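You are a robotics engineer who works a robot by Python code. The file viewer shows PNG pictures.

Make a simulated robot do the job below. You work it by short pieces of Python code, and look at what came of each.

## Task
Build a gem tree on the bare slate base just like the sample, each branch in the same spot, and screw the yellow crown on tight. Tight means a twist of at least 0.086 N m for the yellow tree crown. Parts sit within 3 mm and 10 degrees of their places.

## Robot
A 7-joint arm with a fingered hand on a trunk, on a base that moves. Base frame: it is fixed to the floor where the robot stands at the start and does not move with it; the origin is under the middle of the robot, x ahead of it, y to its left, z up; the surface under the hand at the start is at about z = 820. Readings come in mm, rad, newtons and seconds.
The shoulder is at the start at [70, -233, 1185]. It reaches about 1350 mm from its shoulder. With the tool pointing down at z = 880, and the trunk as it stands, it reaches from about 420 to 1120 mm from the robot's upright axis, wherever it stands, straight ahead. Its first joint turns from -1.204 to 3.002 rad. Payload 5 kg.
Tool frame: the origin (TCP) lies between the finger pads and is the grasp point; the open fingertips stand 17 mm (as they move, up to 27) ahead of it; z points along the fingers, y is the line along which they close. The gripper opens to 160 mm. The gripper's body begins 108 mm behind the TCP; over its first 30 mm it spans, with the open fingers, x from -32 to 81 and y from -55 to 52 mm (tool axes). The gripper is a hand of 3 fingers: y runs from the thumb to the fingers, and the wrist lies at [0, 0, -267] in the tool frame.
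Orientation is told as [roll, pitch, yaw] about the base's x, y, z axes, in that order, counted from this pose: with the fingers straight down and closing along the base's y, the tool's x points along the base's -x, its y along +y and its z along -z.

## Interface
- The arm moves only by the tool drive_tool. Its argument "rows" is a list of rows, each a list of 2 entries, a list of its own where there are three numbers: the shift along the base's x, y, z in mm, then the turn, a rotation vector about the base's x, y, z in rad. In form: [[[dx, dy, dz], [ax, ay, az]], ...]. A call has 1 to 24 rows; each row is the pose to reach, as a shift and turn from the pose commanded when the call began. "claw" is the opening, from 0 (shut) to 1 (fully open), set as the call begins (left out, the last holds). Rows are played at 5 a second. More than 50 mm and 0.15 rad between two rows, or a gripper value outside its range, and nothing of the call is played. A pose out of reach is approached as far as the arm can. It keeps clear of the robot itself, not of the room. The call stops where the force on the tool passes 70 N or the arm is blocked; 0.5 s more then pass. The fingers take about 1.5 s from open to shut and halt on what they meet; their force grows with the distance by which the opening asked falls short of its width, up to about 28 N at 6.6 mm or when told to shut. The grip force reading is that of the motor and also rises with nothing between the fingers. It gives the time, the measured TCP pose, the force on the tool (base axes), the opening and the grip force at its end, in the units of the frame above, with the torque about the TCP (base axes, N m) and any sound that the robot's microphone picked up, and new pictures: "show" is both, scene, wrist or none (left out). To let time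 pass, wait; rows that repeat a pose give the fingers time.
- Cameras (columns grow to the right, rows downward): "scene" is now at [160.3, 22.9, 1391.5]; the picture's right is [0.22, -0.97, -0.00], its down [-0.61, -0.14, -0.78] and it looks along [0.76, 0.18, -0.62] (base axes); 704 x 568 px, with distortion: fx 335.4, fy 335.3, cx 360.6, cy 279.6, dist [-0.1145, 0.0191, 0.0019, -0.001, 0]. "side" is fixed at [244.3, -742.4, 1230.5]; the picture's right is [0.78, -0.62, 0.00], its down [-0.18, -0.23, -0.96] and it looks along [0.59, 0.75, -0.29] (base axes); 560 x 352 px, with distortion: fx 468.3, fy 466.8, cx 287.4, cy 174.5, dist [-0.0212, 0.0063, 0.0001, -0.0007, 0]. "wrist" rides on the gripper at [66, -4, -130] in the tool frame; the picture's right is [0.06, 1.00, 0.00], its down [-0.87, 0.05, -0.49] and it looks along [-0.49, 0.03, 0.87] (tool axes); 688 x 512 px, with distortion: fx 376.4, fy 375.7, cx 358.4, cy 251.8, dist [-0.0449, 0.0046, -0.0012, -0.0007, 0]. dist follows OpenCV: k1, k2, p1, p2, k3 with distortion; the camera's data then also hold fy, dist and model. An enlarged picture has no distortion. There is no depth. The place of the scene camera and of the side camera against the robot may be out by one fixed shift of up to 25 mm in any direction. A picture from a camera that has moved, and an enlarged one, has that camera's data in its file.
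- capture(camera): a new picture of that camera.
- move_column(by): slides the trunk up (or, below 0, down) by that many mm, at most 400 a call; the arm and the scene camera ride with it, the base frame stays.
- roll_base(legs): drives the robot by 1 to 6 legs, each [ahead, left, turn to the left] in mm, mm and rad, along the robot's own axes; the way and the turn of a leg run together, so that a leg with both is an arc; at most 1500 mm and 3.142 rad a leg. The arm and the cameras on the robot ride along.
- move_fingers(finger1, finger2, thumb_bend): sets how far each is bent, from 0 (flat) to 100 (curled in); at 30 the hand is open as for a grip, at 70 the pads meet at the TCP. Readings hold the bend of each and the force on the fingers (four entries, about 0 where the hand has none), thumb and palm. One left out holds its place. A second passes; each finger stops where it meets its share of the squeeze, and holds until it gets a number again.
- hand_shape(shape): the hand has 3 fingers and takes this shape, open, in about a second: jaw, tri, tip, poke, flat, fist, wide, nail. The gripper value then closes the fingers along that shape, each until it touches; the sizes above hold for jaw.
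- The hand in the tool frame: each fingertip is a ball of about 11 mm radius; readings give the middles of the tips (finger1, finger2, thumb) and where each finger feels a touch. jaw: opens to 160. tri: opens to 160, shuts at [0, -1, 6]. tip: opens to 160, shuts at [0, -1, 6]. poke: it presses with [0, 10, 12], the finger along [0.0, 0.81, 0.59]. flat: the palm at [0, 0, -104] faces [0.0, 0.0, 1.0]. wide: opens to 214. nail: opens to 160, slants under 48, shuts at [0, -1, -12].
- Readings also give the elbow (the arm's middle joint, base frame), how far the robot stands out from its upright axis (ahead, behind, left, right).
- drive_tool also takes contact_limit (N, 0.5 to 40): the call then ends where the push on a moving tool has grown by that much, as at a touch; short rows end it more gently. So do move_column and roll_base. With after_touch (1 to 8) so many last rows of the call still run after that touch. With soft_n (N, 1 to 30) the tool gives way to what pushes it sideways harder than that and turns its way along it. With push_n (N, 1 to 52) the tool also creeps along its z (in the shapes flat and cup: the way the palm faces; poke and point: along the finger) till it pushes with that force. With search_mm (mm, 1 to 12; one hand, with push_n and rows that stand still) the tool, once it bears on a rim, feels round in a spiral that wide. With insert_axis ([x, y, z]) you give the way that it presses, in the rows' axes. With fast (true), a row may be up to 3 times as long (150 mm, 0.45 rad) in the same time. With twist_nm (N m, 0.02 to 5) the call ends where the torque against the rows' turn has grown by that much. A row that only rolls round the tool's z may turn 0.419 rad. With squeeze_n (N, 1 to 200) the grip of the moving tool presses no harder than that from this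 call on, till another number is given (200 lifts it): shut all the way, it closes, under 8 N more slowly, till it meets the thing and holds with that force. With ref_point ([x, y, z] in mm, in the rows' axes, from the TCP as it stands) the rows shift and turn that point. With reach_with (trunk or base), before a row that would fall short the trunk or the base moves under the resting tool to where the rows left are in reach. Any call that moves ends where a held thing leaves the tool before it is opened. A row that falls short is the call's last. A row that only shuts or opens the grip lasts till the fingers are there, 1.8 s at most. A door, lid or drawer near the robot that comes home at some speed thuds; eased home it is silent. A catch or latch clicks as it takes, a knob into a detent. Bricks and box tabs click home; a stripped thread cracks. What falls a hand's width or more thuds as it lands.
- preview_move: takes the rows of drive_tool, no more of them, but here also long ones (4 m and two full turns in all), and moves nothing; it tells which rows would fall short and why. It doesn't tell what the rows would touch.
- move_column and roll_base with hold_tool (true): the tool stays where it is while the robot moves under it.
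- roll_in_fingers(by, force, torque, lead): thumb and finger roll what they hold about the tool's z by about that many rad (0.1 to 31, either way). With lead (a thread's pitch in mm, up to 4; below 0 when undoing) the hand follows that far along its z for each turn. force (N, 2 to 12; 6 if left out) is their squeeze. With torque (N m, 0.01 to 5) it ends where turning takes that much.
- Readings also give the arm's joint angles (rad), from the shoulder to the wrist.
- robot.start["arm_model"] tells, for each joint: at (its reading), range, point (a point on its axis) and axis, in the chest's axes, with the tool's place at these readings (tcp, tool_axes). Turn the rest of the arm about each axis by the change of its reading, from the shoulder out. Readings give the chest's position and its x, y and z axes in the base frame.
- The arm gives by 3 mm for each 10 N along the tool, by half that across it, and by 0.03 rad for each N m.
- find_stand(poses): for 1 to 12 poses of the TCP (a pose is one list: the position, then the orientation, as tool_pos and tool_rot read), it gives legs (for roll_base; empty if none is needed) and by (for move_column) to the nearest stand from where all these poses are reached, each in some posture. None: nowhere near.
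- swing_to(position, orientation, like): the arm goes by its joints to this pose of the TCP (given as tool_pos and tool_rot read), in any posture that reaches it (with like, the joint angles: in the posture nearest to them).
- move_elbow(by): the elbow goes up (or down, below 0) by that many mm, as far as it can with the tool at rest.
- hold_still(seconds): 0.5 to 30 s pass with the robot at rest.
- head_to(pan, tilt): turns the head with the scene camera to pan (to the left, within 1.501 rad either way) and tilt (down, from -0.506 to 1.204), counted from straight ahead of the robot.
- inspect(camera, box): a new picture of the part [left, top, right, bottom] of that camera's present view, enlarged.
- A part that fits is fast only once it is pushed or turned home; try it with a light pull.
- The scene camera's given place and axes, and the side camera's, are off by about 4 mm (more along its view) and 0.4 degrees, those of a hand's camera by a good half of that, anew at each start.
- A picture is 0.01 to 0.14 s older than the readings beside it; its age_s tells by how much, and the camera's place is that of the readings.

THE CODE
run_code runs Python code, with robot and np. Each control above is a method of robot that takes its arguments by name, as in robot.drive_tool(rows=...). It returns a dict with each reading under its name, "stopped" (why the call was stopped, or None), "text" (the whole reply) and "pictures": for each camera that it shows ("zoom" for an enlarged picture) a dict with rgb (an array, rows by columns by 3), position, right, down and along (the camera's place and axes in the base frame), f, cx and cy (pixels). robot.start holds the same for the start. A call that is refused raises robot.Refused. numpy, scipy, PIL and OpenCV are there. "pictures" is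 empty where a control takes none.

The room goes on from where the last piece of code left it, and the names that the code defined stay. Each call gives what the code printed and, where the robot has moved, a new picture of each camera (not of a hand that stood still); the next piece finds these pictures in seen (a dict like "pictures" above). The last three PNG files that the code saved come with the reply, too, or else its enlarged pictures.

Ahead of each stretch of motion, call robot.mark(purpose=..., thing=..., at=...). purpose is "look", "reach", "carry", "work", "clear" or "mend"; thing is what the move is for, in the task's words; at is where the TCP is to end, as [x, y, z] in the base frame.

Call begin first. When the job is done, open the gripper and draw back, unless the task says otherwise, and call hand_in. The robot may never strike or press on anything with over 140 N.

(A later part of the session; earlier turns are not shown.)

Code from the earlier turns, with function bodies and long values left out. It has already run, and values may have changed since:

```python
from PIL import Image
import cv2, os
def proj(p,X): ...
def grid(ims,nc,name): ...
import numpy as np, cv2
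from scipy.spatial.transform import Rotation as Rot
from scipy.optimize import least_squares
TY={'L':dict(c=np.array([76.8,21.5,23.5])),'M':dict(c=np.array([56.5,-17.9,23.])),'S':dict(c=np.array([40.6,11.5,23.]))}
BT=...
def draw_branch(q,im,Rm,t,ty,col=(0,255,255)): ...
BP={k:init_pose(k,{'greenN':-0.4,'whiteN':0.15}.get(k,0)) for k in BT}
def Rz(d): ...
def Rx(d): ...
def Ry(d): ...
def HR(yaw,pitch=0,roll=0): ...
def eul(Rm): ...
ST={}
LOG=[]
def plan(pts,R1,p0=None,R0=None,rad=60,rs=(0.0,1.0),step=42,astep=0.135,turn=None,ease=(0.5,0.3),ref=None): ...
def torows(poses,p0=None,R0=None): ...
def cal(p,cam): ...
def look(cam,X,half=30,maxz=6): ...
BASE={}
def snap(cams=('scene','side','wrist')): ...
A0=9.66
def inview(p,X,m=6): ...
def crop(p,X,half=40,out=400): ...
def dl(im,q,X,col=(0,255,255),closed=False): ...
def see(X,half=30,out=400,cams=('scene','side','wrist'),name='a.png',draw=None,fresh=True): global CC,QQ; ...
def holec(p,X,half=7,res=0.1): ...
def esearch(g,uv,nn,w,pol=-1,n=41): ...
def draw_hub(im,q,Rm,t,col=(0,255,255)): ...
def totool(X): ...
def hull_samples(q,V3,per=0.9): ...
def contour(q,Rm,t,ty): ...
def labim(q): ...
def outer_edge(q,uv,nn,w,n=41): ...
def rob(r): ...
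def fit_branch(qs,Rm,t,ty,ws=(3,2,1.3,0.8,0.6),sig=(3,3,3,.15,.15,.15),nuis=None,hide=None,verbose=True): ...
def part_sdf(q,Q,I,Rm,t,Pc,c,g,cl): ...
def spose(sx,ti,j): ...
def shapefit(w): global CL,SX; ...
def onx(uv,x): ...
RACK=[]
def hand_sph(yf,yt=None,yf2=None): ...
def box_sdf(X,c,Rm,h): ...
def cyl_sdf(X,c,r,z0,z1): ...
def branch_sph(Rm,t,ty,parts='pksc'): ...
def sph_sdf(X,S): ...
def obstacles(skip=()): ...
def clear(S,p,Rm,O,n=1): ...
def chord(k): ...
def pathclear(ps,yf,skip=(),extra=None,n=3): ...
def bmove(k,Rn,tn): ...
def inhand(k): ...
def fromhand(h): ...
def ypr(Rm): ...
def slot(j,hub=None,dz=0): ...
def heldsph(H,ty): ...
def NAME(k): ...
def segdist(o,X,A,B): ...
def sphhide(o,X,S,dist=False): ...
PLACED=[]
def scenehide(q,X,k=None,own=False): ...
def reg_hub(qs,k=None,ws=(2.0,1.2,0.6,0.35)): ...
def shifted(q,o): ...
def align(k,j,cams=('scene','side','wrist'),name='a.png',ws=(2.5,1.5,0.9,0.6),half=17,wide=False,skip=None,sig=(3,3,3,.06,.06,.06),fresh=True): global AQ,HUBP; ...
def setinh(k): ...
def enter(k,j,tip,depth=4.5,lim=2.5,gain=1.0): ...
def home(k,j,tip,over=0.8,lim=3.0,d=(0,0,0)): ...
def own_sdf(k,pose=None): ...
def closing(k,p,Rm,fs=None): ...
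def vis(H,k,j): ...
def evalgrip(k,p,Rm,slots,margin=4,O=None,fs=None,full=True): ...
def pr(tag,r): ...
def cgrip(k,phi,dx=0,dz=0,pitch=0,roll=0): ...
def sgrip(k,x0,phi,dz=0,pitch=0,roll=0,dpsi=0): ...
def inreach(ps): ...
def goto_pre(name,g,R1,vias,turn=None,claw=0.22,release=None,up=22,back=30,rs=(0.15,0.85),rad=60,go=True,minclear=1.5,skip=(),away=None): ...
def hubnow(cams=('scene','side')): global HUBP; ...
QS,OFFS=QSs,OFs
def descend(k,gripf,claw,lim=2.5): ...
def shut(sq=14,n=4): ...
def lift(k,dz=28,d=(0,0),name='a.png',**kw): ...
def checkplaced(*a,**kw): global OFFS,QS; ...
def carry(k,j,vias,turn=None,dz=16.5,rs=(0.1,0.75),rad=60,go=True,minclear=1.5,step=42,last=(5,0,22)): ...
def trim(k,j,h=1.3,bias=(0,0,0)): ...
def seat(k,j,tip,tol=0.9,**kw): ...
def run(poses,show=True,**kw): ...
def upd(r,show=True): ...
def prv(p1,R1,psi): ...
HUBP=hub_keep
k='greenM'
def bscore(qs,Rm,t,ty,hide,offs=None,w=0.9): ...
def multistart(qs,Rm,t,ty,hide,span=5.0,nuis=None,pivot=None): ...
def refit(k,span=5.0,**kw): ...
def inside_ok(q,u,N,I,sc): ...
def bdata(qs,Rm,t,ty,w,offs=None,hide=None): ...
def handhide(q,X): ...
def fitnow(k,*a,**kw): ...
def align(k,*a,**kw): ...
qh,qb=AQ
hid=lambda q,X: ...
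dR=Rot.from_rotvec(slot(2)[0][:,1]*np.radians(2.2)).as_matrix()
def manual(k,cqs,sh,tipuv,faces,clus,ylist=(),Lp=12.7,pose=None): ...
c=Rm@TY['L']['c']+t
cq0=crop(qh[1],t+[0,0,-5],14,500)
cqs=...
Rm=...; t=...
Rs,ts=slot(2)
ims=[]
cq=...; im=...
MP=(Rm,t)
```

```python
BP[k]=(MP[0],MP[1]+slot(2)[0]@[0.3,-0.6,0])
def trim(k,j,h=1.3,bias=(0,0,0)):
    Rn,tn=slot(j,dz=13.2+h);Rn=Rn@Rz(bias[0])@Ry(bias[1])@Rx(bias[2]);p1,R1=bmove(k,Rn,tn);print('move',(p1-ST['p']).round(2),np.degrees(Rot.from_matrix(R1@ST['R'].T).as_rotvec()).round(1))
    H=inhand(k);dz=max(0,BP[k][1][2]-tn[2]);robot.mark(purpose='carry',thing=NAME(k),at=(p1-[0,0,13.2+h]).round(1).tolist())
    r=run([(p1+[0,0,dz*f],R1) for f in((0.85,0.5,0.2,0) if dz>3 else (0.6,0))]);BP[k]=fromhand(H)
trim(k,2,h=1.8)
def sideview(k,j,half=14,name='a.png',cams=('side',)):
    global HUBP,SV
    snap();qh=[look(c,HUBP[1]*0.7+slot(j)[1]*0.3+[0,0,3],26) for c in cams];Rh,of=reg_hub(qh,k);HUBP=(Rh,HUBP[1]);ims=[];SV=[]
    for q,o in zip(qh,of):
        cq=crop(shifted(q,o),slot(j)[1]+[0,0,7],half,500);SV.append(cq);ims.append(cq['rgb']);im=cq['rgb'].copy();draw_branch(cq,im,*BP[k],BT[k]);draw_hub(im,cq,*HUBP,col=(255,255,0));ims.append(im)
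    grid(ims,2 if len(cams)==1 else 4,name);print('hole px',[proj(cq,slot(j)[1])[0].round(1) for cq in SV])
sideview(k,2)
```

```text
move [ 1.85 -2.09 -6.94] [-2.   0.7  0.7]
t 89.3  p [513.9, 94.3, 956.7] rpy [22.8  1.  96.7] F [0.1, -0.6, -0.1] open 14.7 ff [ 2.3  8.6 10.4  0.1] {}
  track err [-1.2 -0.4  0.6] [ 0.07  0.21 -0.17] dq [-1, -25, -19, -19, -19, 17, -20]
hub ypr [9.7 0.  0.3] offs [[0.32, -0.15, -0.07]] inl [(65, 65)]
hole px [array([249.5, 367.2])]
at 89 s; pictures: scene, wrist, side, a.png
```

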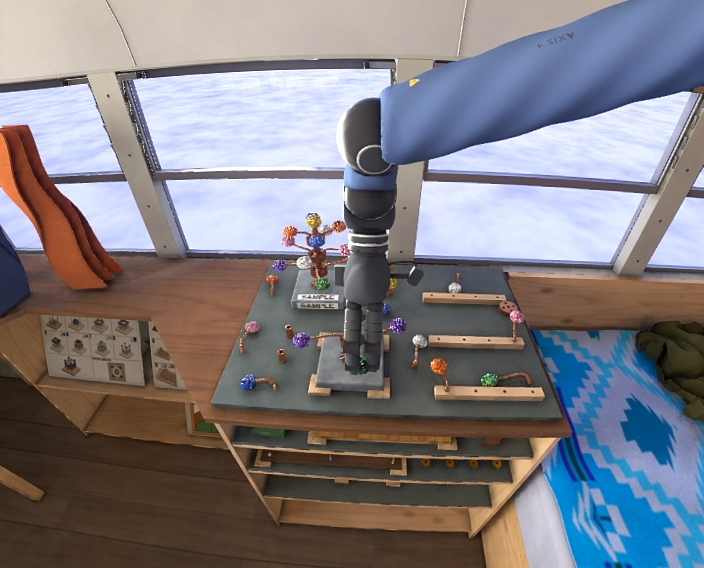

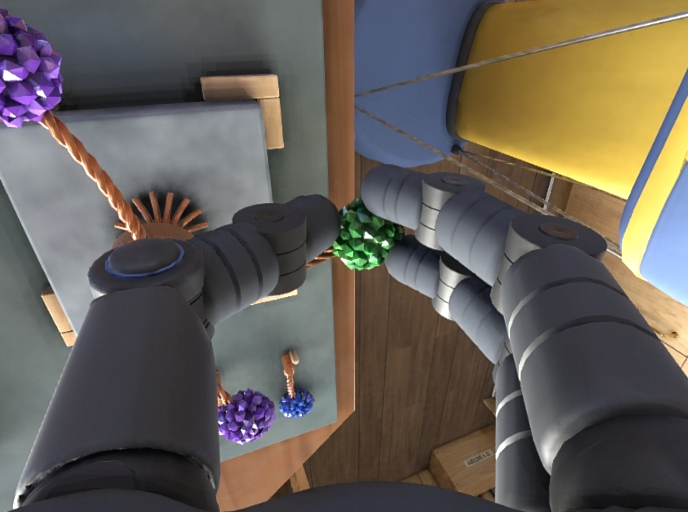

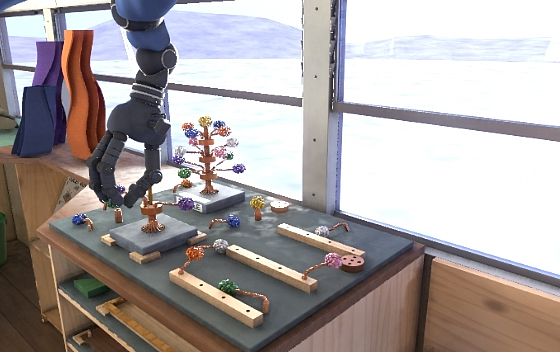

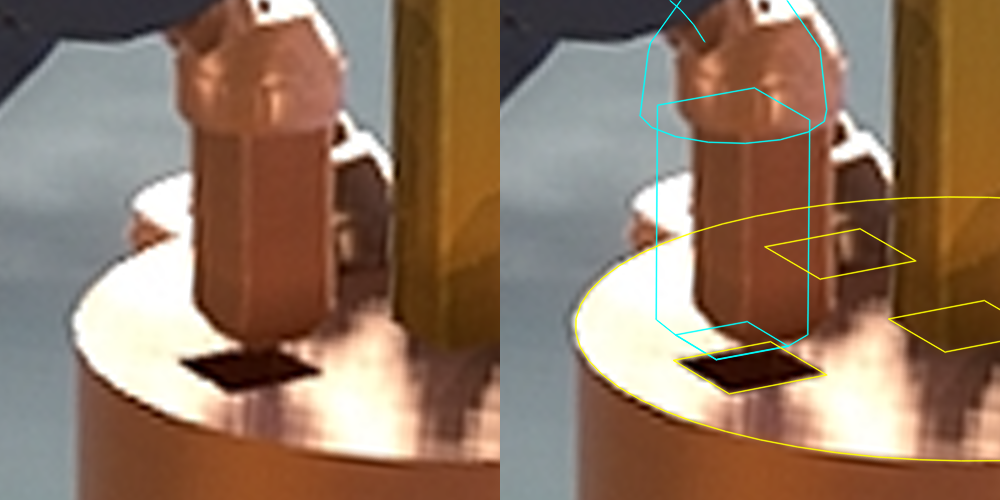

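```python
SR=np.array([0.938,-0.345,0]);SA=np.array([0.345,0.938,0])
d=-0.8*SR;BP[k]=slot(2,dz=15.0);BP[k]=(BP[k][0],BP[k][1]-d);H=inhand(k)
robot.mark(purpose='work',thing=NAME(k),at=(ST['p']+d-[0,0,15]).round(1).tolist())
r=run([(ST['p']+d+[0,0,-z],ST['R']) for z in(0.3,1.2,2.2,3.2,4.3)],contact_limit=2.5);BP[k]=(BP[k][0],BP[k][1]+d-[0,0,4.3])
sideview(k,2)
```

```text
t 90.6  p [514.6, 92.7, 952.6] rpy [22.8  1.  96.7] F [-0.4, 0.4, 0.2] open 14.7 ff [ 2.   9.8 10.9  0. ] {}
  track err [ 1.5 -1.9  0.2] [0. 0. 0.] dq [-6, -1, -2, 2, 2, -7, 2]
hub ypr [9.7 0.1 0.4] offs [[0.37, -0.18, -0.11]] inl [(45, 45)]
hole px [array([249.5, 367.2])]
at 91 s; pictures: scene, wrist, side, a.png
```

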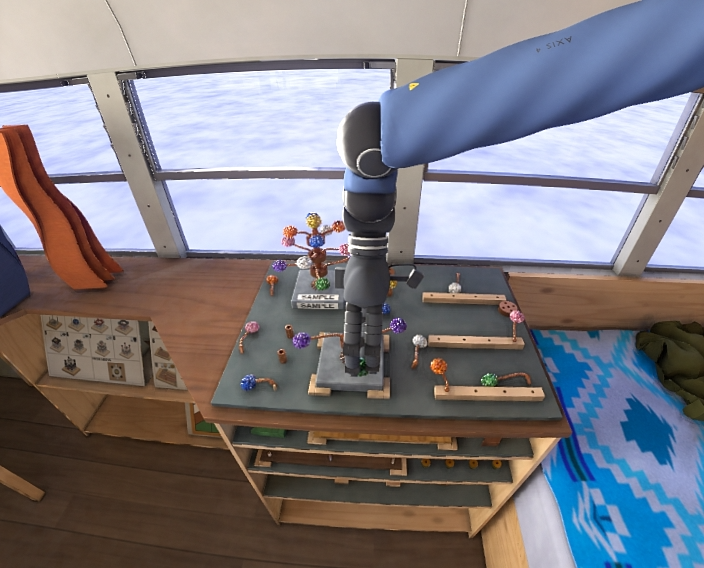

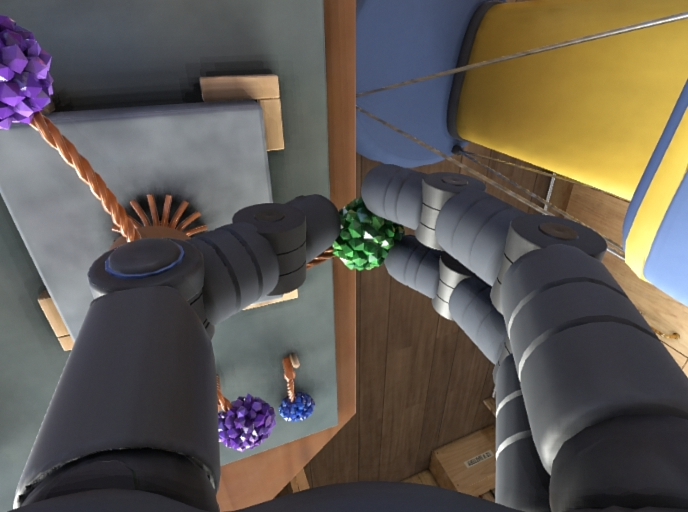

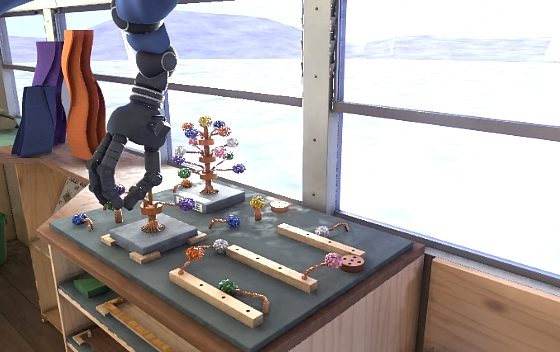

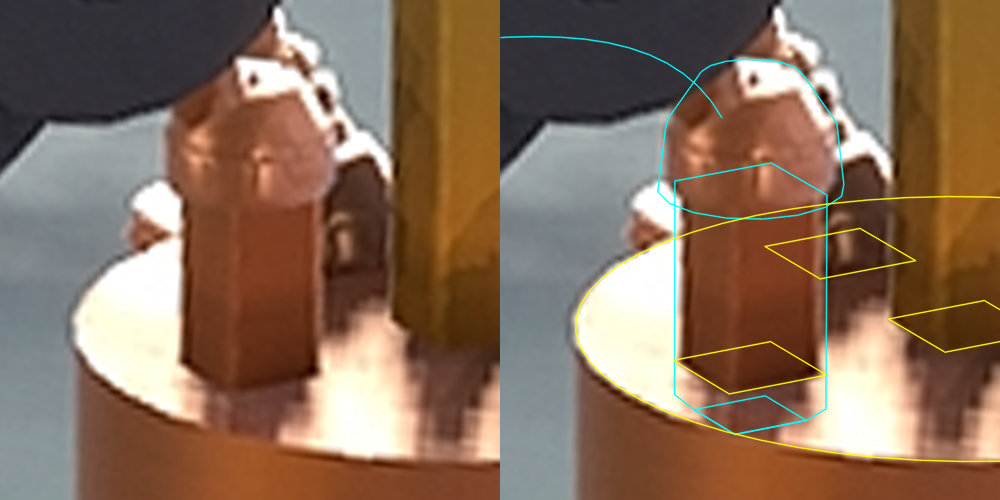

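```python
r=run([(ST['p']+[0,0,-z],ST['R']) for z in np.linspace(0,11.6,7)[1:]],contact_limit=3);BP[k]=slot(2)
sideview(k,2)
```

```text
t 92.1  p [513.3, 93.3, 941.2] rpy [22.8  1.  96.7] F [-0.6, 0.6, 0.0] open 14.7 ff [ 1.8  9.7 11.   0. ] {}
  track err [-1.3  0.6  0.2] [0. 0. 0.] dq [-15, -2, -5, 2, 3, -17, 0]
hub ypr [9.7 0.1 0.5] offs [[0.32, -0.16, -0.09]] inl [(37, 37)]
hole px [array([249.5, 367.2])]
at 92 s; pictures: scene, wrist, side, a.png
```

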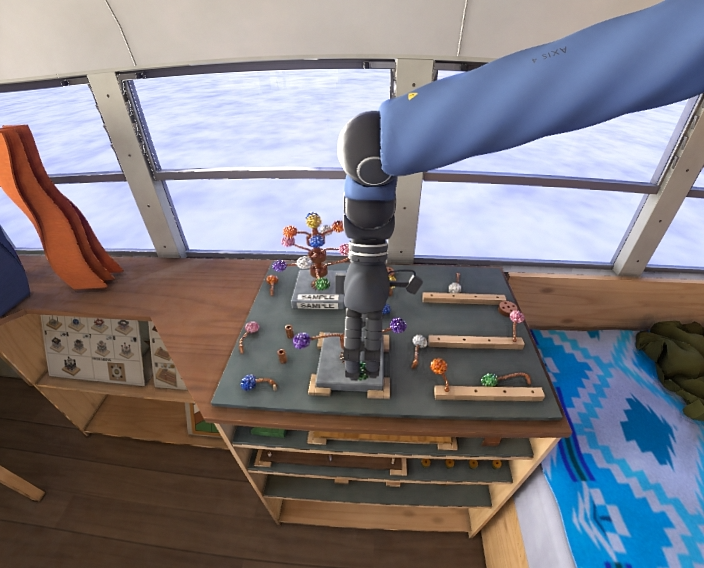

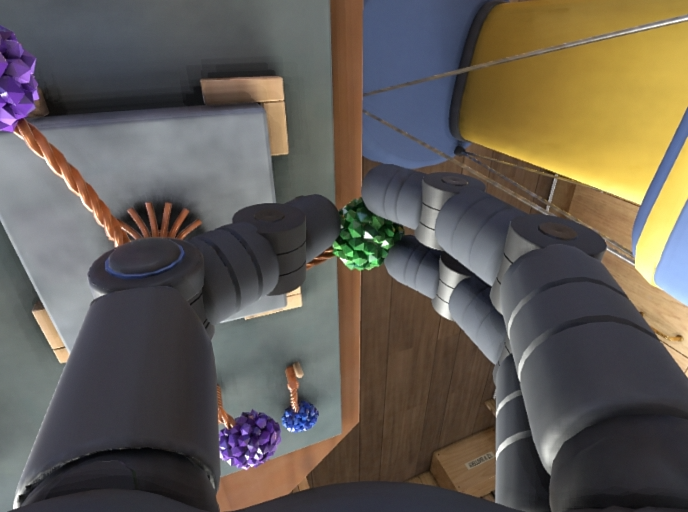

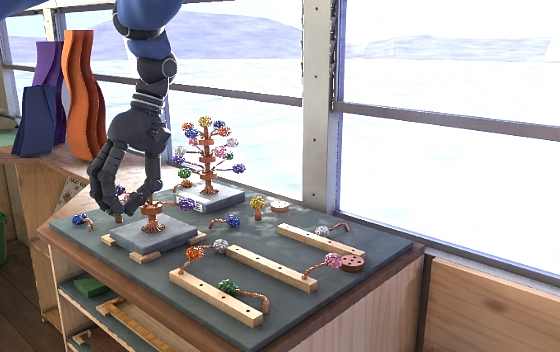

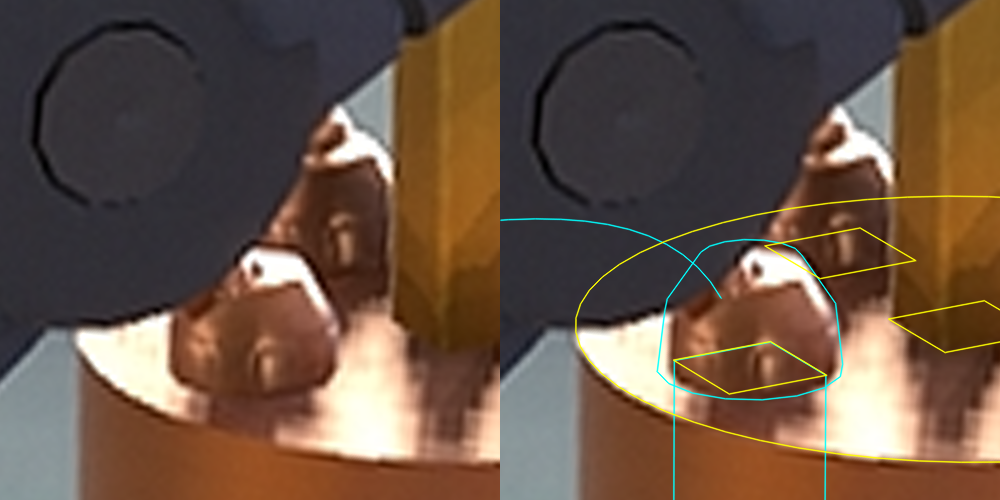

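```python
BP[k]=(slot(2)[0]@Ry(3),slot(2)[1]);PLACED.append(k)
print(clear(hand_sph(26)[0],ST['p'],ST['R'],obstacles((k,)),3))
k='greenN';GR=dict(phi=97,dx=-3.3,pitch=-3)
r=evalgrip(k,*cgrip(k,**GR),(),margin=3);pr('g',r);g,R1=r['p'],r['R']
if goto_pre(NAME(k),g,R1,[[520,10,1000]],turn=105,claw=0.19,release='green branch',away=ST['p']+[-3,-2,40],rs=(0.15,0.88),minclear=-3):
    BP[k]=fitnow(k);checkplaced('greenM',2)
```

```text
[(14.7, 'rod'), (19.5, 'purpleM'), (27.8, 'stack')]
g y0 20.8 (2.0, 'rack1') low 0.3 own 0.8 ['c56', 'c33', 'c17'] {}
18 [   0.    -3.  -157.8] [ 600.9 -138.7  851.1]
clear [((6.0, 0), 'greenM'), ((10.9, 17), 'rack1'), ((11.4, 17), 'greenN'), ((15.5, 0), 'rod'), ((26.2, 0), 'purpleM')]
t 97.4  p [598.1, -139.9, 874.4] rpy [  -0.1   -2.9 -157.4] F [0.7, -0.2, 0.1] open 30.4 ff [0.  0.  0.  0.1] {}
  track err [-2.8 -1.2  1.3] [ 0.08 -0.05  0.35] dq [45, 382, -218, 223, -24, -483, -2110]
 t [ 619.62 -219.35  843.4 ] ypr [101.7  22.3  35.9] sd [0.11 0.12 0.11] [0.22 0.66 0.21] offs [[0.02, -0.02, 0.03], [0.41, 0.16, -0.5]] inl [[40, 21, 14, 44], [39, 19, 69, 23], [0, 0, 1, 57]]
hub ypr [ 9.8 -2.9  0.4] offs [[-0.11, -0.47, -0.2], [-0.15, 0.08, 0.07]] inl [(59, 59), (41, 42)]
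hub ypr [10.  -2.9  0.4] offs [[-0.1, -0.47, -0.2], [-0.13, 0.07, 0.06]] inl [(59, 59), (43, 43)]
 t [573.88 135.46 911.43] ypr [-170.7    5.5   -1.6] sd [0.13 0.2  0.15] [1.11 0.55 0.28] offs [[0.01, -0.02, 0.0]] inl [[0, 30, 37, 57], [0, 17, 62, 35]]
 seated greenM shoulder [0.84 0.16 1.18] ypr [-0.7  2.6 -1.2] cluster off [ 2.  -0.3 -2.8]
at 97 s; pictures: scene, wrist, side, a.png, b.png
```

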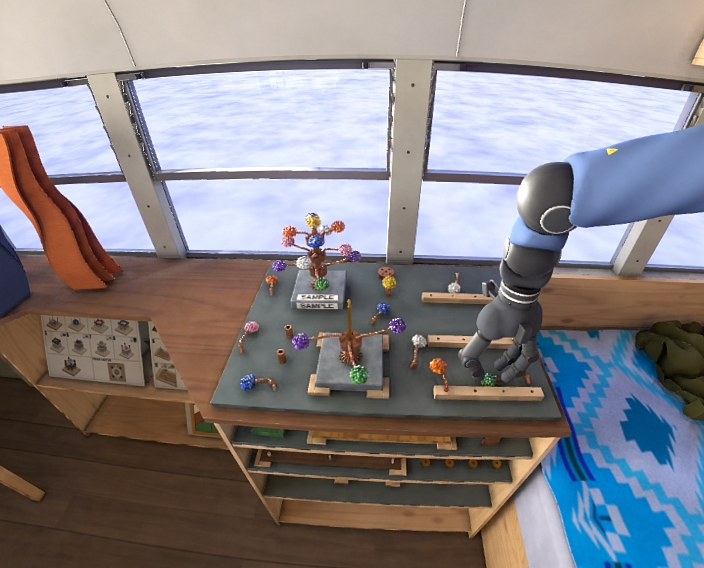

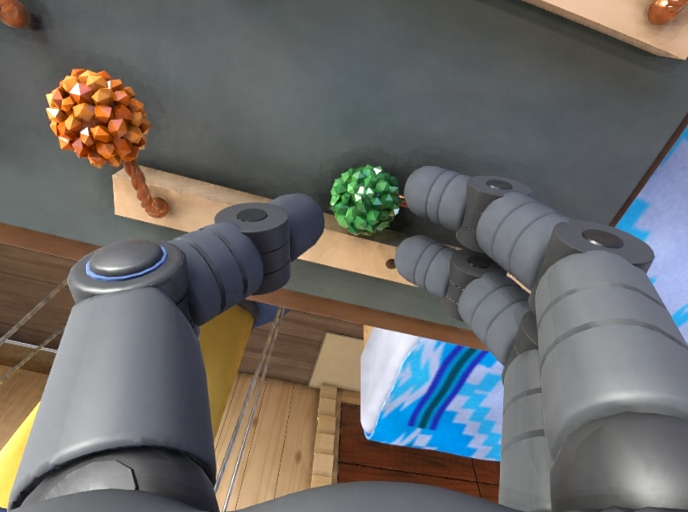

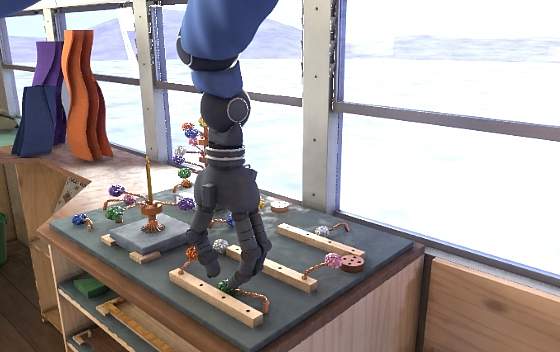

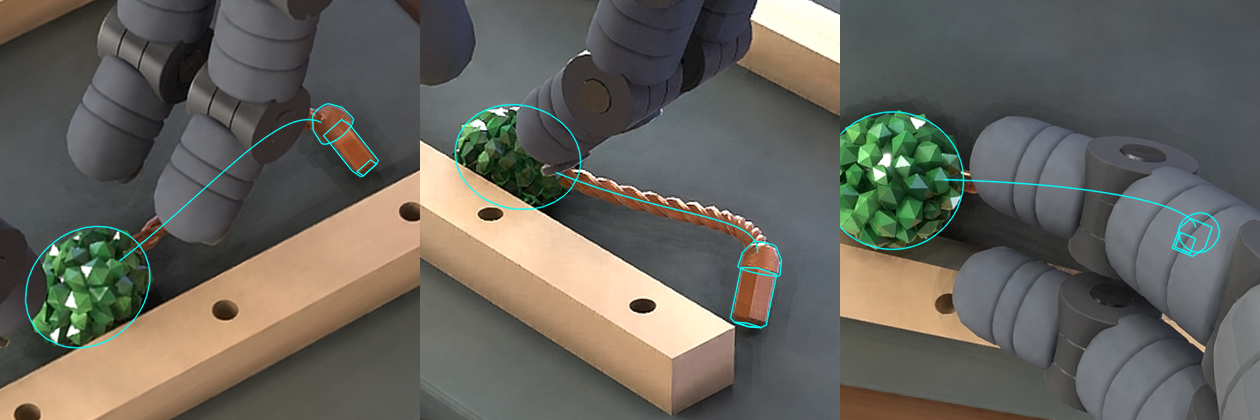

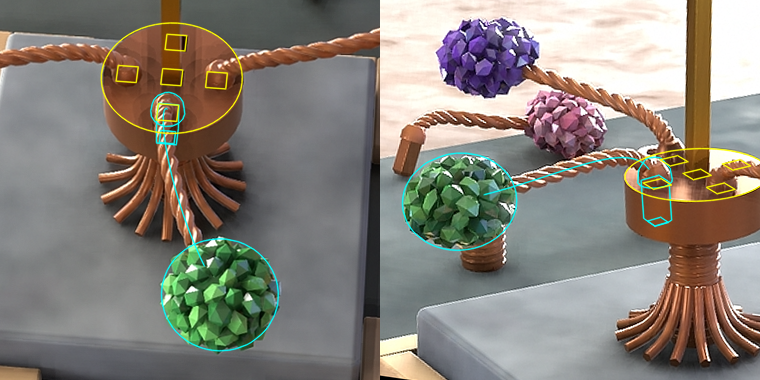

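```python
off=OFFS[2];tp=np.array([[15,26,6],[-15,26,6],[0,-27,5]])@ST['R'].T+ST['p']-off;print(ST['fingertips'])
def dr(im,q):
    for T,rr in zip(tp,(9.7,9.7,11)):
        T=T+(off if q['cam']=='wrist' else 0);uv=proj(q,T)[0];cv2.circle(im,tuple(np.round(uv).astype(int).tolist()),int(rr*q['f']/((T-q['position'])@q['along'])),(0,255,255),1)
    c=RACK[0];U=Rz(A0);dl(im,q,np.array([c+U@[10,-60,0],c+U@[10,60,0]])+(off if q['cam']=='wrist' else 0),(255,0,0))
see(ST['p']-[0,0,14],45,480,draw=dr,fresh=False)
```

```text
[[14.8, 26.2, 7.1], [-14.8, 25.0, 6.7], [0.5, -27.1, 5.9]]
at 97 s; pictures: a.png
```

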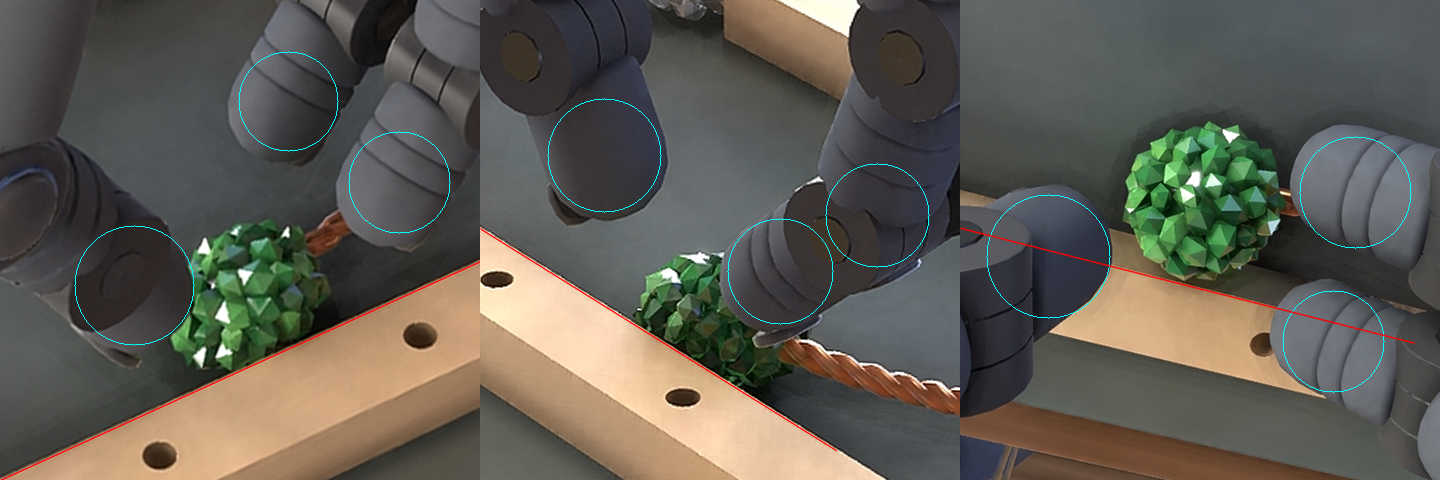

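```python
GR=dict(phi=97,dx=-3.5,pitch=-3)
r=descend(k,lambda:cgrip(k,**GR),0.18,lim=2.0)
print('z',ST['p'][2],r.get('touch'),r['fingertips'])
Rm,t=fitnow(k,name='a.png',ws=(2,1.3,0.8,0.6));print(totool(Rm@TY['L']['c']+t+OFFS[2]))
```

```text
grip y0 20.8 (2.3, 'rack1') low 0.3 own 0.5 ['c56', 'c33', 'c17'] {}
shift [  3.44   1.31 -23.79]
t 99.2 stopped in row 5: the force on the tool changed by as much a p [603.3, -136.1, 850.7] rpy [   0.    -2.8 -157.6] F [-0.3, -0.7, 1.3] open 30.3 ff [1.2 0.1 0.  0. ] {}
  track err [1.8 2.5 0.1] [ 0.07 -0.18 -0.02] dq [-38, -10, -7, -12, 8, -37, -1]
z 850.7 [[20.9, 22.7, 18.8], None, None] [[15.1, 25.0, 5.6], [-14.8, 25.0, 6.7], [0.5, -27.1, 5.9]]
 t [ 623.64 -218.39  843.37] ypr [104.   22.3  35.2] sd [0.11 0.12 0.11] [0.25 0.64 0.21] offs [[0.1, -0.04, 0.1], [0.18, 0.66, -0.6]] inl [[41, 22, 12, 52], [40, 16, 51, 24], [0, 0, 10, 58]]
[-5.558  2.121  8.227]
at 99 s; pictures: scene, wrist, side, a.png
```

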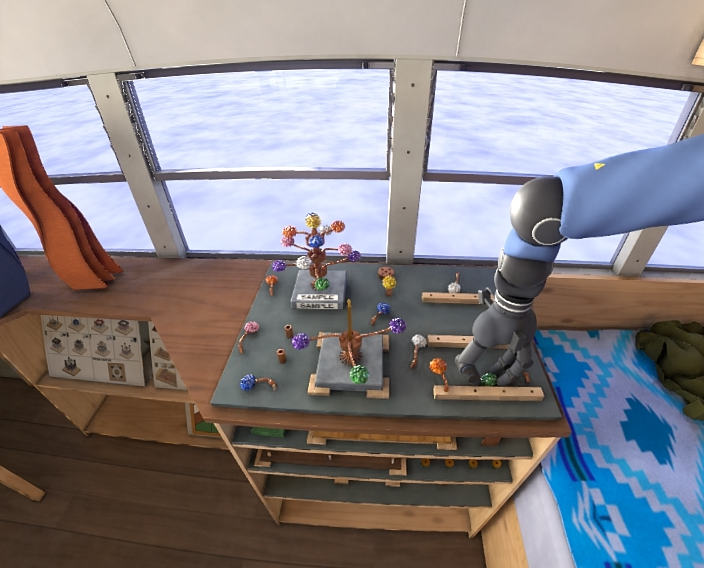

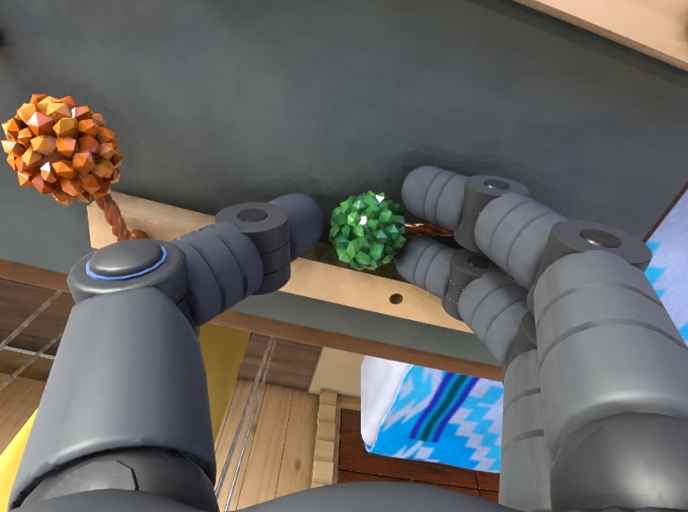

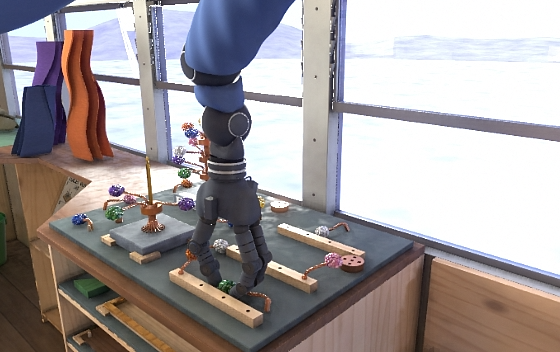

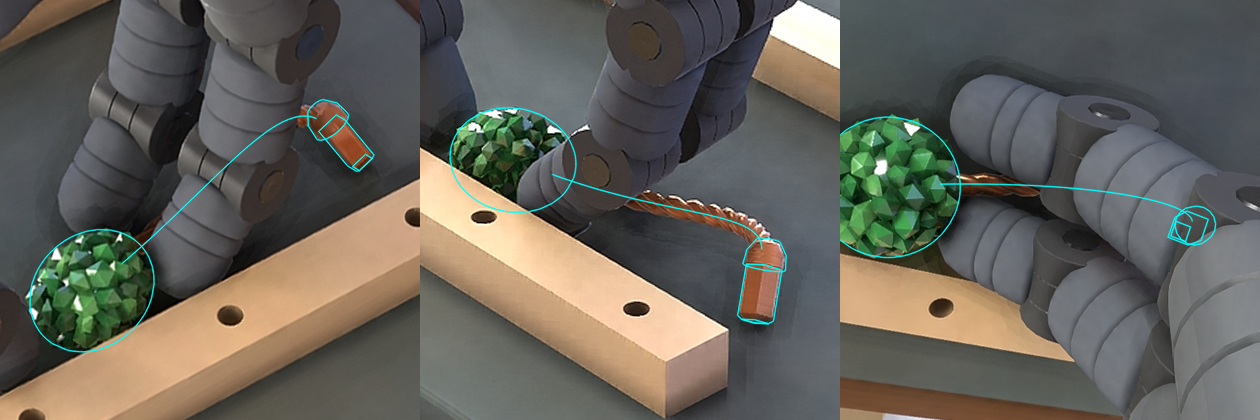

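```python
BP[k]=(Rm,t)
R1=HR(np.degrees(eul(ST['R']))[2],-0.8);g=ST['p']+ST['R']@[-2.5,0.3,0]+[0,0,-0.3]
robot.mark(purpose='reach',thing=NAME(k),at=g.round(1).tolist())
r=run([(g,R1)]*2)
r=shut(14);print(r.get('touch'),r['fingertips'])
lift(k,dz=34,d=(4,0),name=None);refit(k,span=4)
```

```text
t 99.9  p [601.4, -137.7, 852.2] rpy [  -0.2   -1.  -157.4] F [0.0, 0.4, -0.2] open 29.9 ff [0.1 0.  0.1 0.1] {}
  track err [ 0.3 -0.4  1.7] [0.09 0.23 0.11] dq [3, 17, 0, 25, 9, -38, 8]
t 101.7  p [601.6, -138.0, 852.3] rpy [  -0.2   -0.9 -157.4] F [0.9, -0.1, -0.1] open 19.0 ff [4.8 5.6 8.8 0.1] {}
  track err [ 0.2 -0.3  0.1] [ 0.02 -0.05  0.  ] dq [0, 0, 0, 0, 0, 0, 0]
[[8.6, 12.3, 8.3], [-11.8, 13.4, 3.7], [-2.2, -12.4, 4.7]] [[14.8, 18.2, 5.9], [-13.7, 19.9, 5.5], [-0.8, -21.8, 3.9]]
t 102.9  p [605.8, -136.7, 886.5] rpy [  -0.3   -0.9 -157.6] F [0.4, -0.6, 0.5] open 19.1 ff [4.5 4.9 9.1 0. ] {}
  track err [0.2 1.3 0.2] [ 0.11  0.04 -0.12] dq [44, 13, 29, -4, -26, 61, -5]
 t [ 627.78 -218.55  878.67] ypr [105.9  22.6  39.1] sd [0.1  0.12 0.11] [0.23 0.59 0.23] offs [[0.04, -0.03, 0.04], [0.36, -0.07, -0.48]] inl [[38, 25, 11, 40], [44, 22, 52, 28], [0, 0, 4, 41]]
in hand [-98.9  22.4  34.2] [-10.3  82.7   8.9] -> [-96.9  22.8  38.1] [-10.8  84.1   7.6]
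 multistart [286, 284, 283, 282, 280, 280]
 t [ 627.73 -218.58  878.67] ypr [105.9  22.5  39.4] sd [0.1  0.12 0.11] [0.24 0.63 0.23] offs [[0.03, -0.03, 0.04], [0.4, -0.03, -0.53]] inl [[40, 25, 11, 37], [42, 20, 53, 25], [0, 0, 3, 41]]
in hand [-96.9  22.7  38.4] [-10.9  84.1   7.6] cluster [-5.1  2.9  7.9]
at 103 s; pictures: scene, wrist, side, a.png
```

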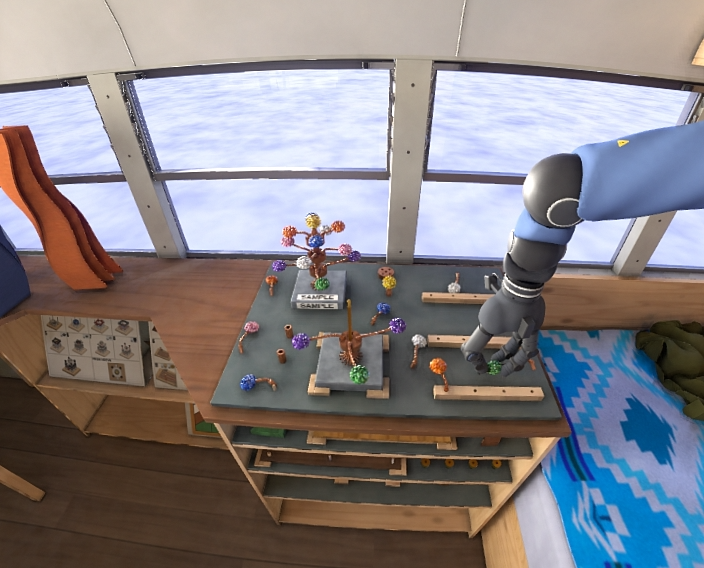

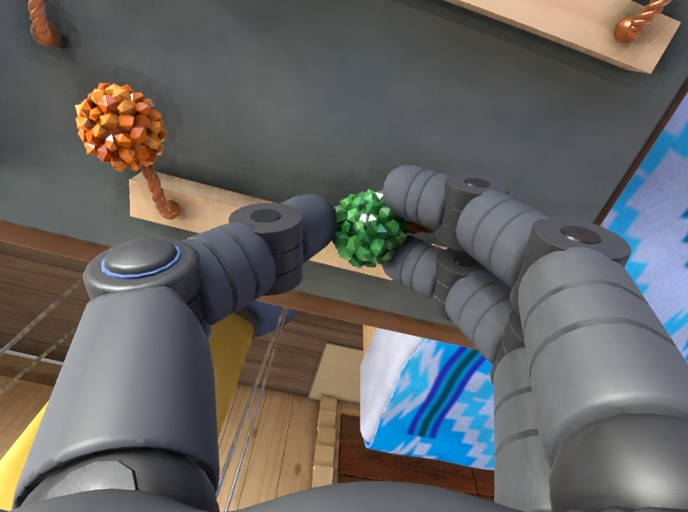

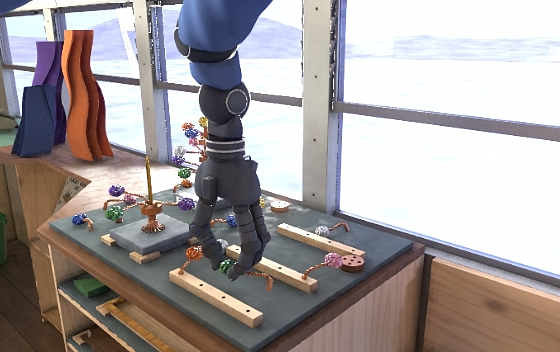

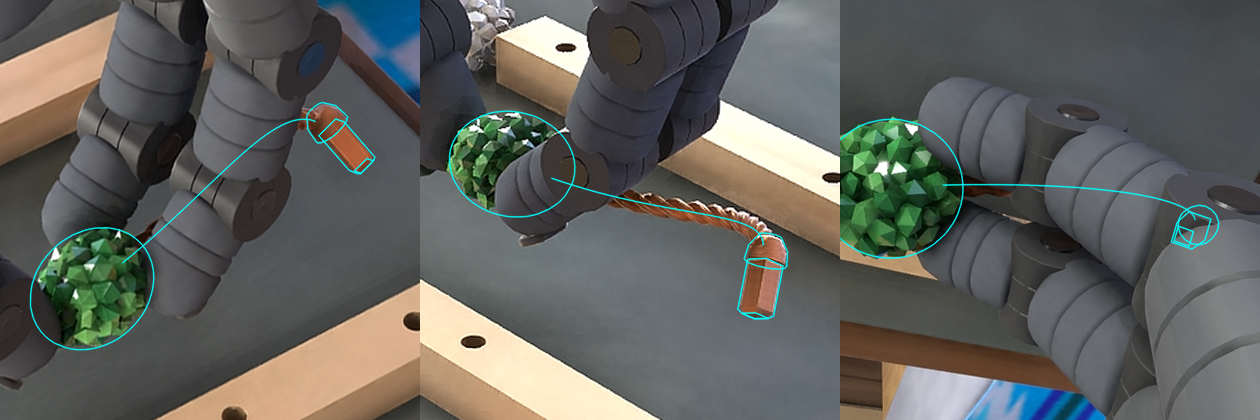

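```python
H=inhand(k);O=obstacles((k,))
for pit in(0,1.5,2.9):
    Rs,ts=slot(0);Rs=Rs@Ry(pit);R1=Rs@H[0].T
    for dz in(0,15,25):
        p1=ts+[0,0,dz]-R1@H[1];S,I=hand_sph(19.5,21.5);S2,_=hand_sph(24.5)
        X=S[:,:3]@R1.T+p1;d=O['rod'](X)-S[:,3];i=d.argmin()
        print(pit,dz,np.degrees(eul(R1)).round(),p1.round(),clear(S,p1,R1,O,3),'open',clear(S2,p1,R1,O,1),'at',S[i].round(),X[i].round())
print(vis((H[0],H[1],19.5),k,0)[0])
```

```text
0 0 [-21.  41. 106.] [671. 177. 947.] [(9.8, 'rod'), (21.5, 'purpleR'), (22.2, 'sample')] open [(7.6, 'rod')] at [ 15.  57. -49.  14.] [601. 162. 976.]
0 15 [-21.  41. 106.] [671. 177. 962.] [(9.8, 'rod'), (23.1, 'sample'), (33.5, 'purpleR')] open [(7.6, 'rod')] at [ 15.  57. -49.  14.] [601. 162. 991.]
0 25 [-21.  41. 106.] [671. 177. 972.] [(9.8, 'rod'), (22.6, 'sample'), (41.6, 'purpleR')] open [(7.6, 'rod')] at [ 15.  57. -49.  14.] [ 601.  162. 1001.]
1.5 0 [-19.  41. 107.] [671. 177. 945.] [(10.9, 'rod'), (19.7, 'sample'), (22.0, 'purpleR')] open [(8.6, 'rod')] at [ 15.  57. -49.  14.] [603. 163. 976.]
1.5 15 [-19.  41. 107.] [671. 177. 960.] [(10.9, 'rod'), (21.4, 'sample'), (33.8, 'purpleR')] open [(8.6, 'rod')] at [ 15.  57. -49.  14.] [603. 163. 991.]
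1.5 25 [-19.  41. 107.] [671. 177. 970.] [(10.9, 'rod'), (20.4, 'sample'), (41.7, 'purpleR')] open [(8.6, 'rod')] at [ 15.  57. -49.  14.] [ 603.  163. 1001.]
2.9 0 [-17.  40. 108.] [672. 177. 943.] [(11.9, 'rod'), (17.4, 'sample'), (22.5, 'purpleR')] open [(9.6, 'rod')] at [ 15.  57. -49.  14.] [604. 163. 976.]
2.9 15 [-17.  40. 108.] [672. 177. 958.] [(11.9, 'rod'), (20.1, 'sample'), (34.0, 'purpleR')] open [(9.6, 'rod')] at [ 15.  57. -49.  14.] [604. 163. 991.]
2.9 25 [-17.  40. 108.] [672. 177. 968.] [(11.9, 'rod'), (18.5, 'sample'), (41.7, 'purpleR')] open [(9.6, 'rod')] at [ 15.  57. -49.  14.] [ 604.  163. 1001.]
[np.float64(0.2), np.float64(0.9), np.float64(0.0)]
at 103 s; pictures: none, as the robot has not moved
```

```python
if carry(k,0,[[620,-95,965],[655,70,1062],[672,172,1050]],turn=-96,dz=20.5,last=(2,0,25),step=36,rs=(0.08,0.68),rad=50,minclear=3):
    tip=align(k,0,wide=True,ws=(3.5,2.5,1.5,0.9,0.6))
```

```text
20 [-21.2  40.7 105.8] [669.6 176.6 967.7]
clear [((4.0, 19), 'rod'), ((7.6, 19), 'stack'), ((12.8, 19), 'purpleR'), ((13.2, 19), 'purpleM'), ((28.2, 18), 'sample')]
would fall short: row 16, 17, 18, 19, 20 (row 16: the arm would meet the robot's body; short by 26.0 mm and 0.0 rad; no clear posture reaches the last pose from here; it does with the base 0.0 mm ahead and 100.0 to the left; it does with the tool turned by [0.122, 0.227, -0.07] rad about the base ax
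NOT MOVED
at 103 s; pictures: scene, wrist, side
```

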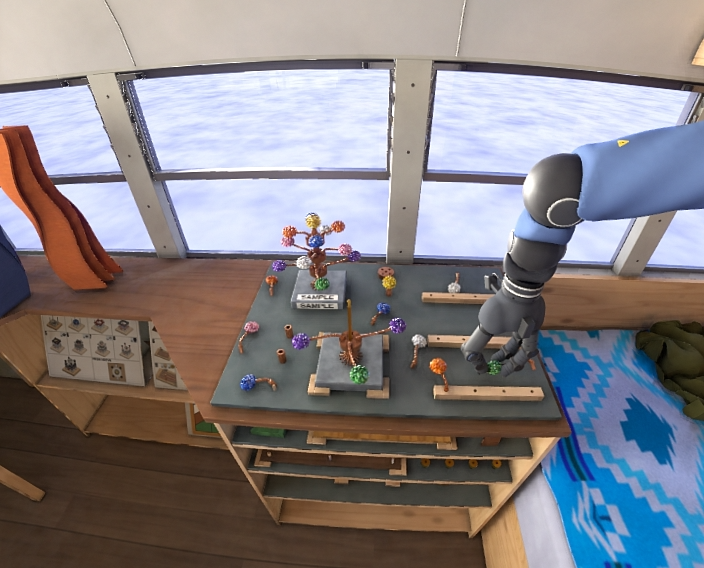

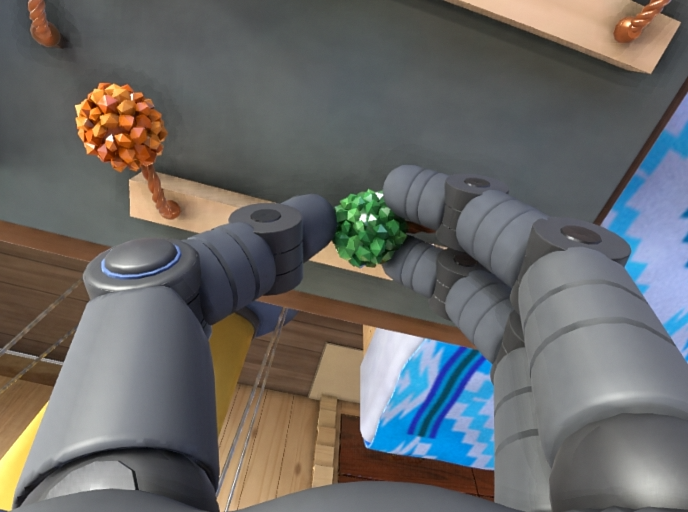

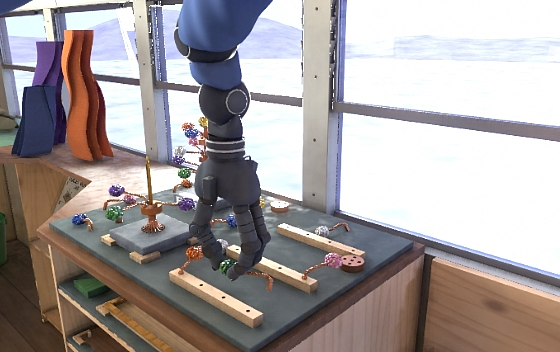

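```python
H=inhand(k)
for pit,rol in((0,0),(2.9,0),(2.9,2)):
    Rs,ts=slot(0);Rs=Rs@Ry(pit)@Rx(rol);R1=Rs@H[0].T;p1=ts+[0,0,20]-R1@H[1]
    ps=plan([[620,-95,965],[655,70,1050],[672,172,1035],p1+[0,0,15],p1],R1,turn=-96,rs=(0.08,0.8),rad=50)
    print(pit,rol,robot.preview_move(rows=torows(ps))['text'][:700])
Rs,ts=slot(0);R1=Rs@H[0].T;p1=ts-R1@H[1]
print(robot.find_stand(poses=[[(p1+[0,0,z]).tolist(),eul(R1).tolist()] for z in(0,40,90)])['text'])
```

```text
0 0 would fall short: row 15, 16, 17, 18 (row 15: the arm would meet the robot's body; short by 21.0 mm and 0.07 rad; no clear posture reaches the last pose from here; it does with the base 0.0 mm ahead and 100.0 to the left; it does with the tool turned by [0.122, 0.227, -0.07] rad about the base axes; with reach_with the robot looks for a place from which the rows are in reach)
fingertips at the last pose, as now bent (base frame): [[662.0, 154.0, 967.0], [654.0, 175.0, 947.0], [691.0, 184.0, 970.0]]
2.9 0 would fall short: row 15, 16, 17, 18 (row 15: the arm would meet the robot's body; short by 21.0 mm and 0.052 rad; no clear posture reaches the last pose from here; it does with the base 0.0 mm ahead and 100.0 to the left; it does with the tool turned by [0.105, 0.227, -0.07] rad about the base axes; with reach_with the robot looks for a place from which the rows are in reach)
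fingertips at the last pose, as now bent (base frame): [[664.0, 154.0, 964.0], [655.0, 175.0, 944.0], [693.0, 185.0, 965.0]]
2.9 2 would fall short: row 15, 16, 17, 18 (row 15: the arm would meet the robot's body; short by 12.0 mm and 0.035 rad; the last pose is in reach with the trunk moved by 100.0 mm; with reach_with the robot looks for a place from which the rows are in reach)
fingertips at the last pose, as now bent (base frame): [[664.0, 153.0, 964.0], [655.0, 174.0, 945.0], [693.0, 184.0, 966.0]]
Traceback (most recent call last):
  File "code77", line 7, in <module>
    print(robot.find_stand(poses=[[(p1+[0,0,z]).tolist(),eul(R1).tolist()] for z in(0,40,90)])['text'])
          ~~~~~~~~~~~~~~~~^^^^^^^^^^^^^^^^^^^^^^^^^^^^^^^^^^^^^^^^^^^^^^^^^^^^^^^^^^^^^^^^^^^^
Refused: a pose must be a list of 6 entries
at 103 s; pictures: scene, wrist, side
```

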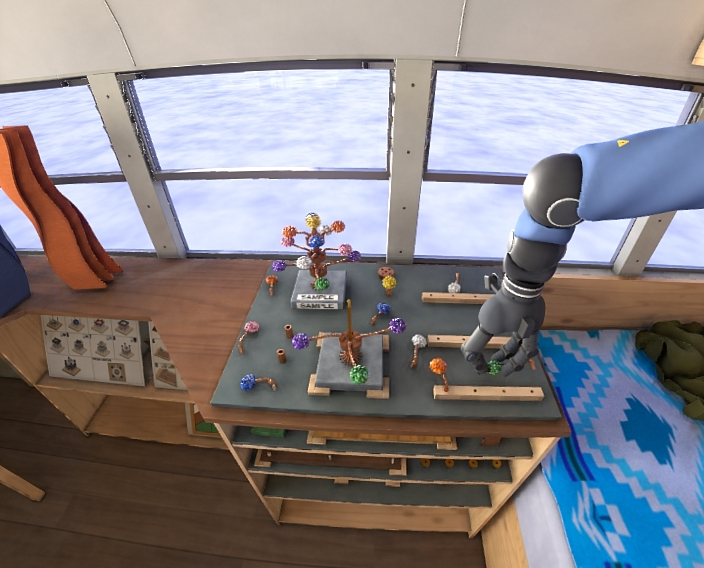

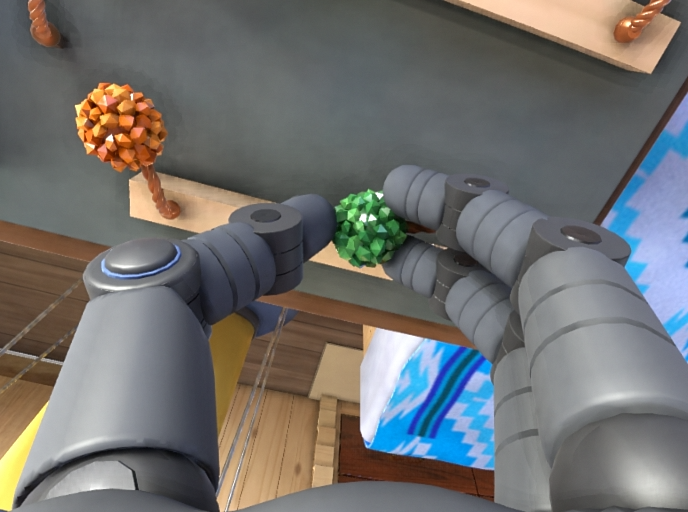

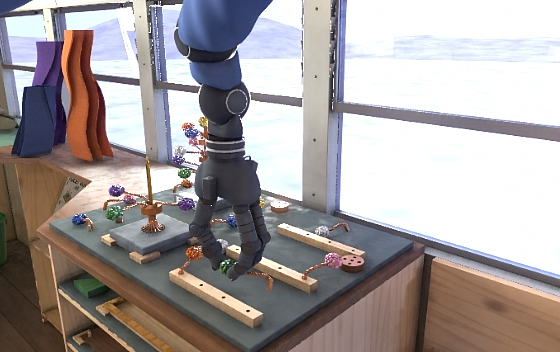

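```python
fs=sorted(os.listdir('pics'));print(len(fs),[f for f in fs if 'wrist' in f][-24:])
print(ST['stands out'],ST['robot x, y, heading'])
im=Image.open('pics/'+[f for f in fs if 'wrist' in f][-1]);print(im.info)
```

```text
1108 ['494_wrist.json', '494_wrist.png', '496_wrist.json', '496_wrist.png', '500_wrist.json', '500_wrist.png', '502_wrist.json', '502_wrist.png', '508_wrist.json', '508_wrist.png', '516_wrist.json', '516_wrist.png', '523_wrist.json', '523_wrist.png', '527_wrist.json', '527_wrist.png', '533_wrist.json', '533_wrist.png', '540_wrist.json', '540_wrist.png', '542_wrist.json', '542_wrist.png', '546_wrist.json', '546_wrist.png']
[692.0, 280.0, 280.0, 604.0] [-1.3, 0.1, -0.002]
{}
at 103 s; pictures: none, as the robot has not moved
```

```python
import json
sw=np.array([[280,0,0],[280,600,0],[-280,600,0],[-280,280,0]],float);pts=np.array([[x,y,0] for x in np.linspace(-280,280,8) for y in np.linspace(280,600,5)])
cand=[]
for f in fs:
    if f.endswith('_wrist.json'):
        j=json.load(open('pics/'+f));q={a:(np.array(b) if isinstance(b,list) else b) for a,b in j.items()};q['rgb']=np.zeros((512,688,3),np.uint8)
        cand.append((sum(inview(q,X) for X in pts),f,q))
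cand.sort(key=lambda x:-x[0]);print([(c[0],c[1]) for c in cand[:40:2]])
ims=[];used=[]
for n,f,q in cand:
    if any(np.linalg.norm(q['along']-u)<0.25 for u in used) or n==0: continue
    used.append(q['along']);im=np.array(Image.open('pics/'+f[:-4]+'png').convert('RGB'))
    for X in pts:
        if inview(q,X): cv2.circle(im,tuple(np.round(proj(q,X)[0]).astype(int).tolist()),3,(0,255,255),-1)
    ims.append(im)
    if len(ims)==2: break
grid(ims,2,'a.png')
```

```text
[(np.int64(40), '290_wrist.json'), (np.int64(40), '371_wrist.json'), (np.int64(40), '382_wrist.json'), (np.int64(40), '399_wrist.json'), (np.int64(40), '410_wrist.json'), (np.int64(40), '421_wrist.json'), (np.int64(40), '470_wrist.json'), (np.int64(40), '488_wrist.json'), (np.int64(40), '494_wrist.json'), (np.int64(40), '500_wrist.json'), (np.int64(40), '508_wrist.json'), (np.int64(40), '523_wrist.json'), (np.int64(40), '533_wrist.json'), (np.int64(40), '542_wrist.json'), (np.int64(39), '307_wrist.json'), (np.int64(39), '318_wrist.json'), (np.int64(39), '329_wrist.json'), (np.int64(0), '000_wrist.json'), (np.int64(0), '086_wrist.json'), (0, '092_wrist.json')]
at 103 s; pictures: a.png
```

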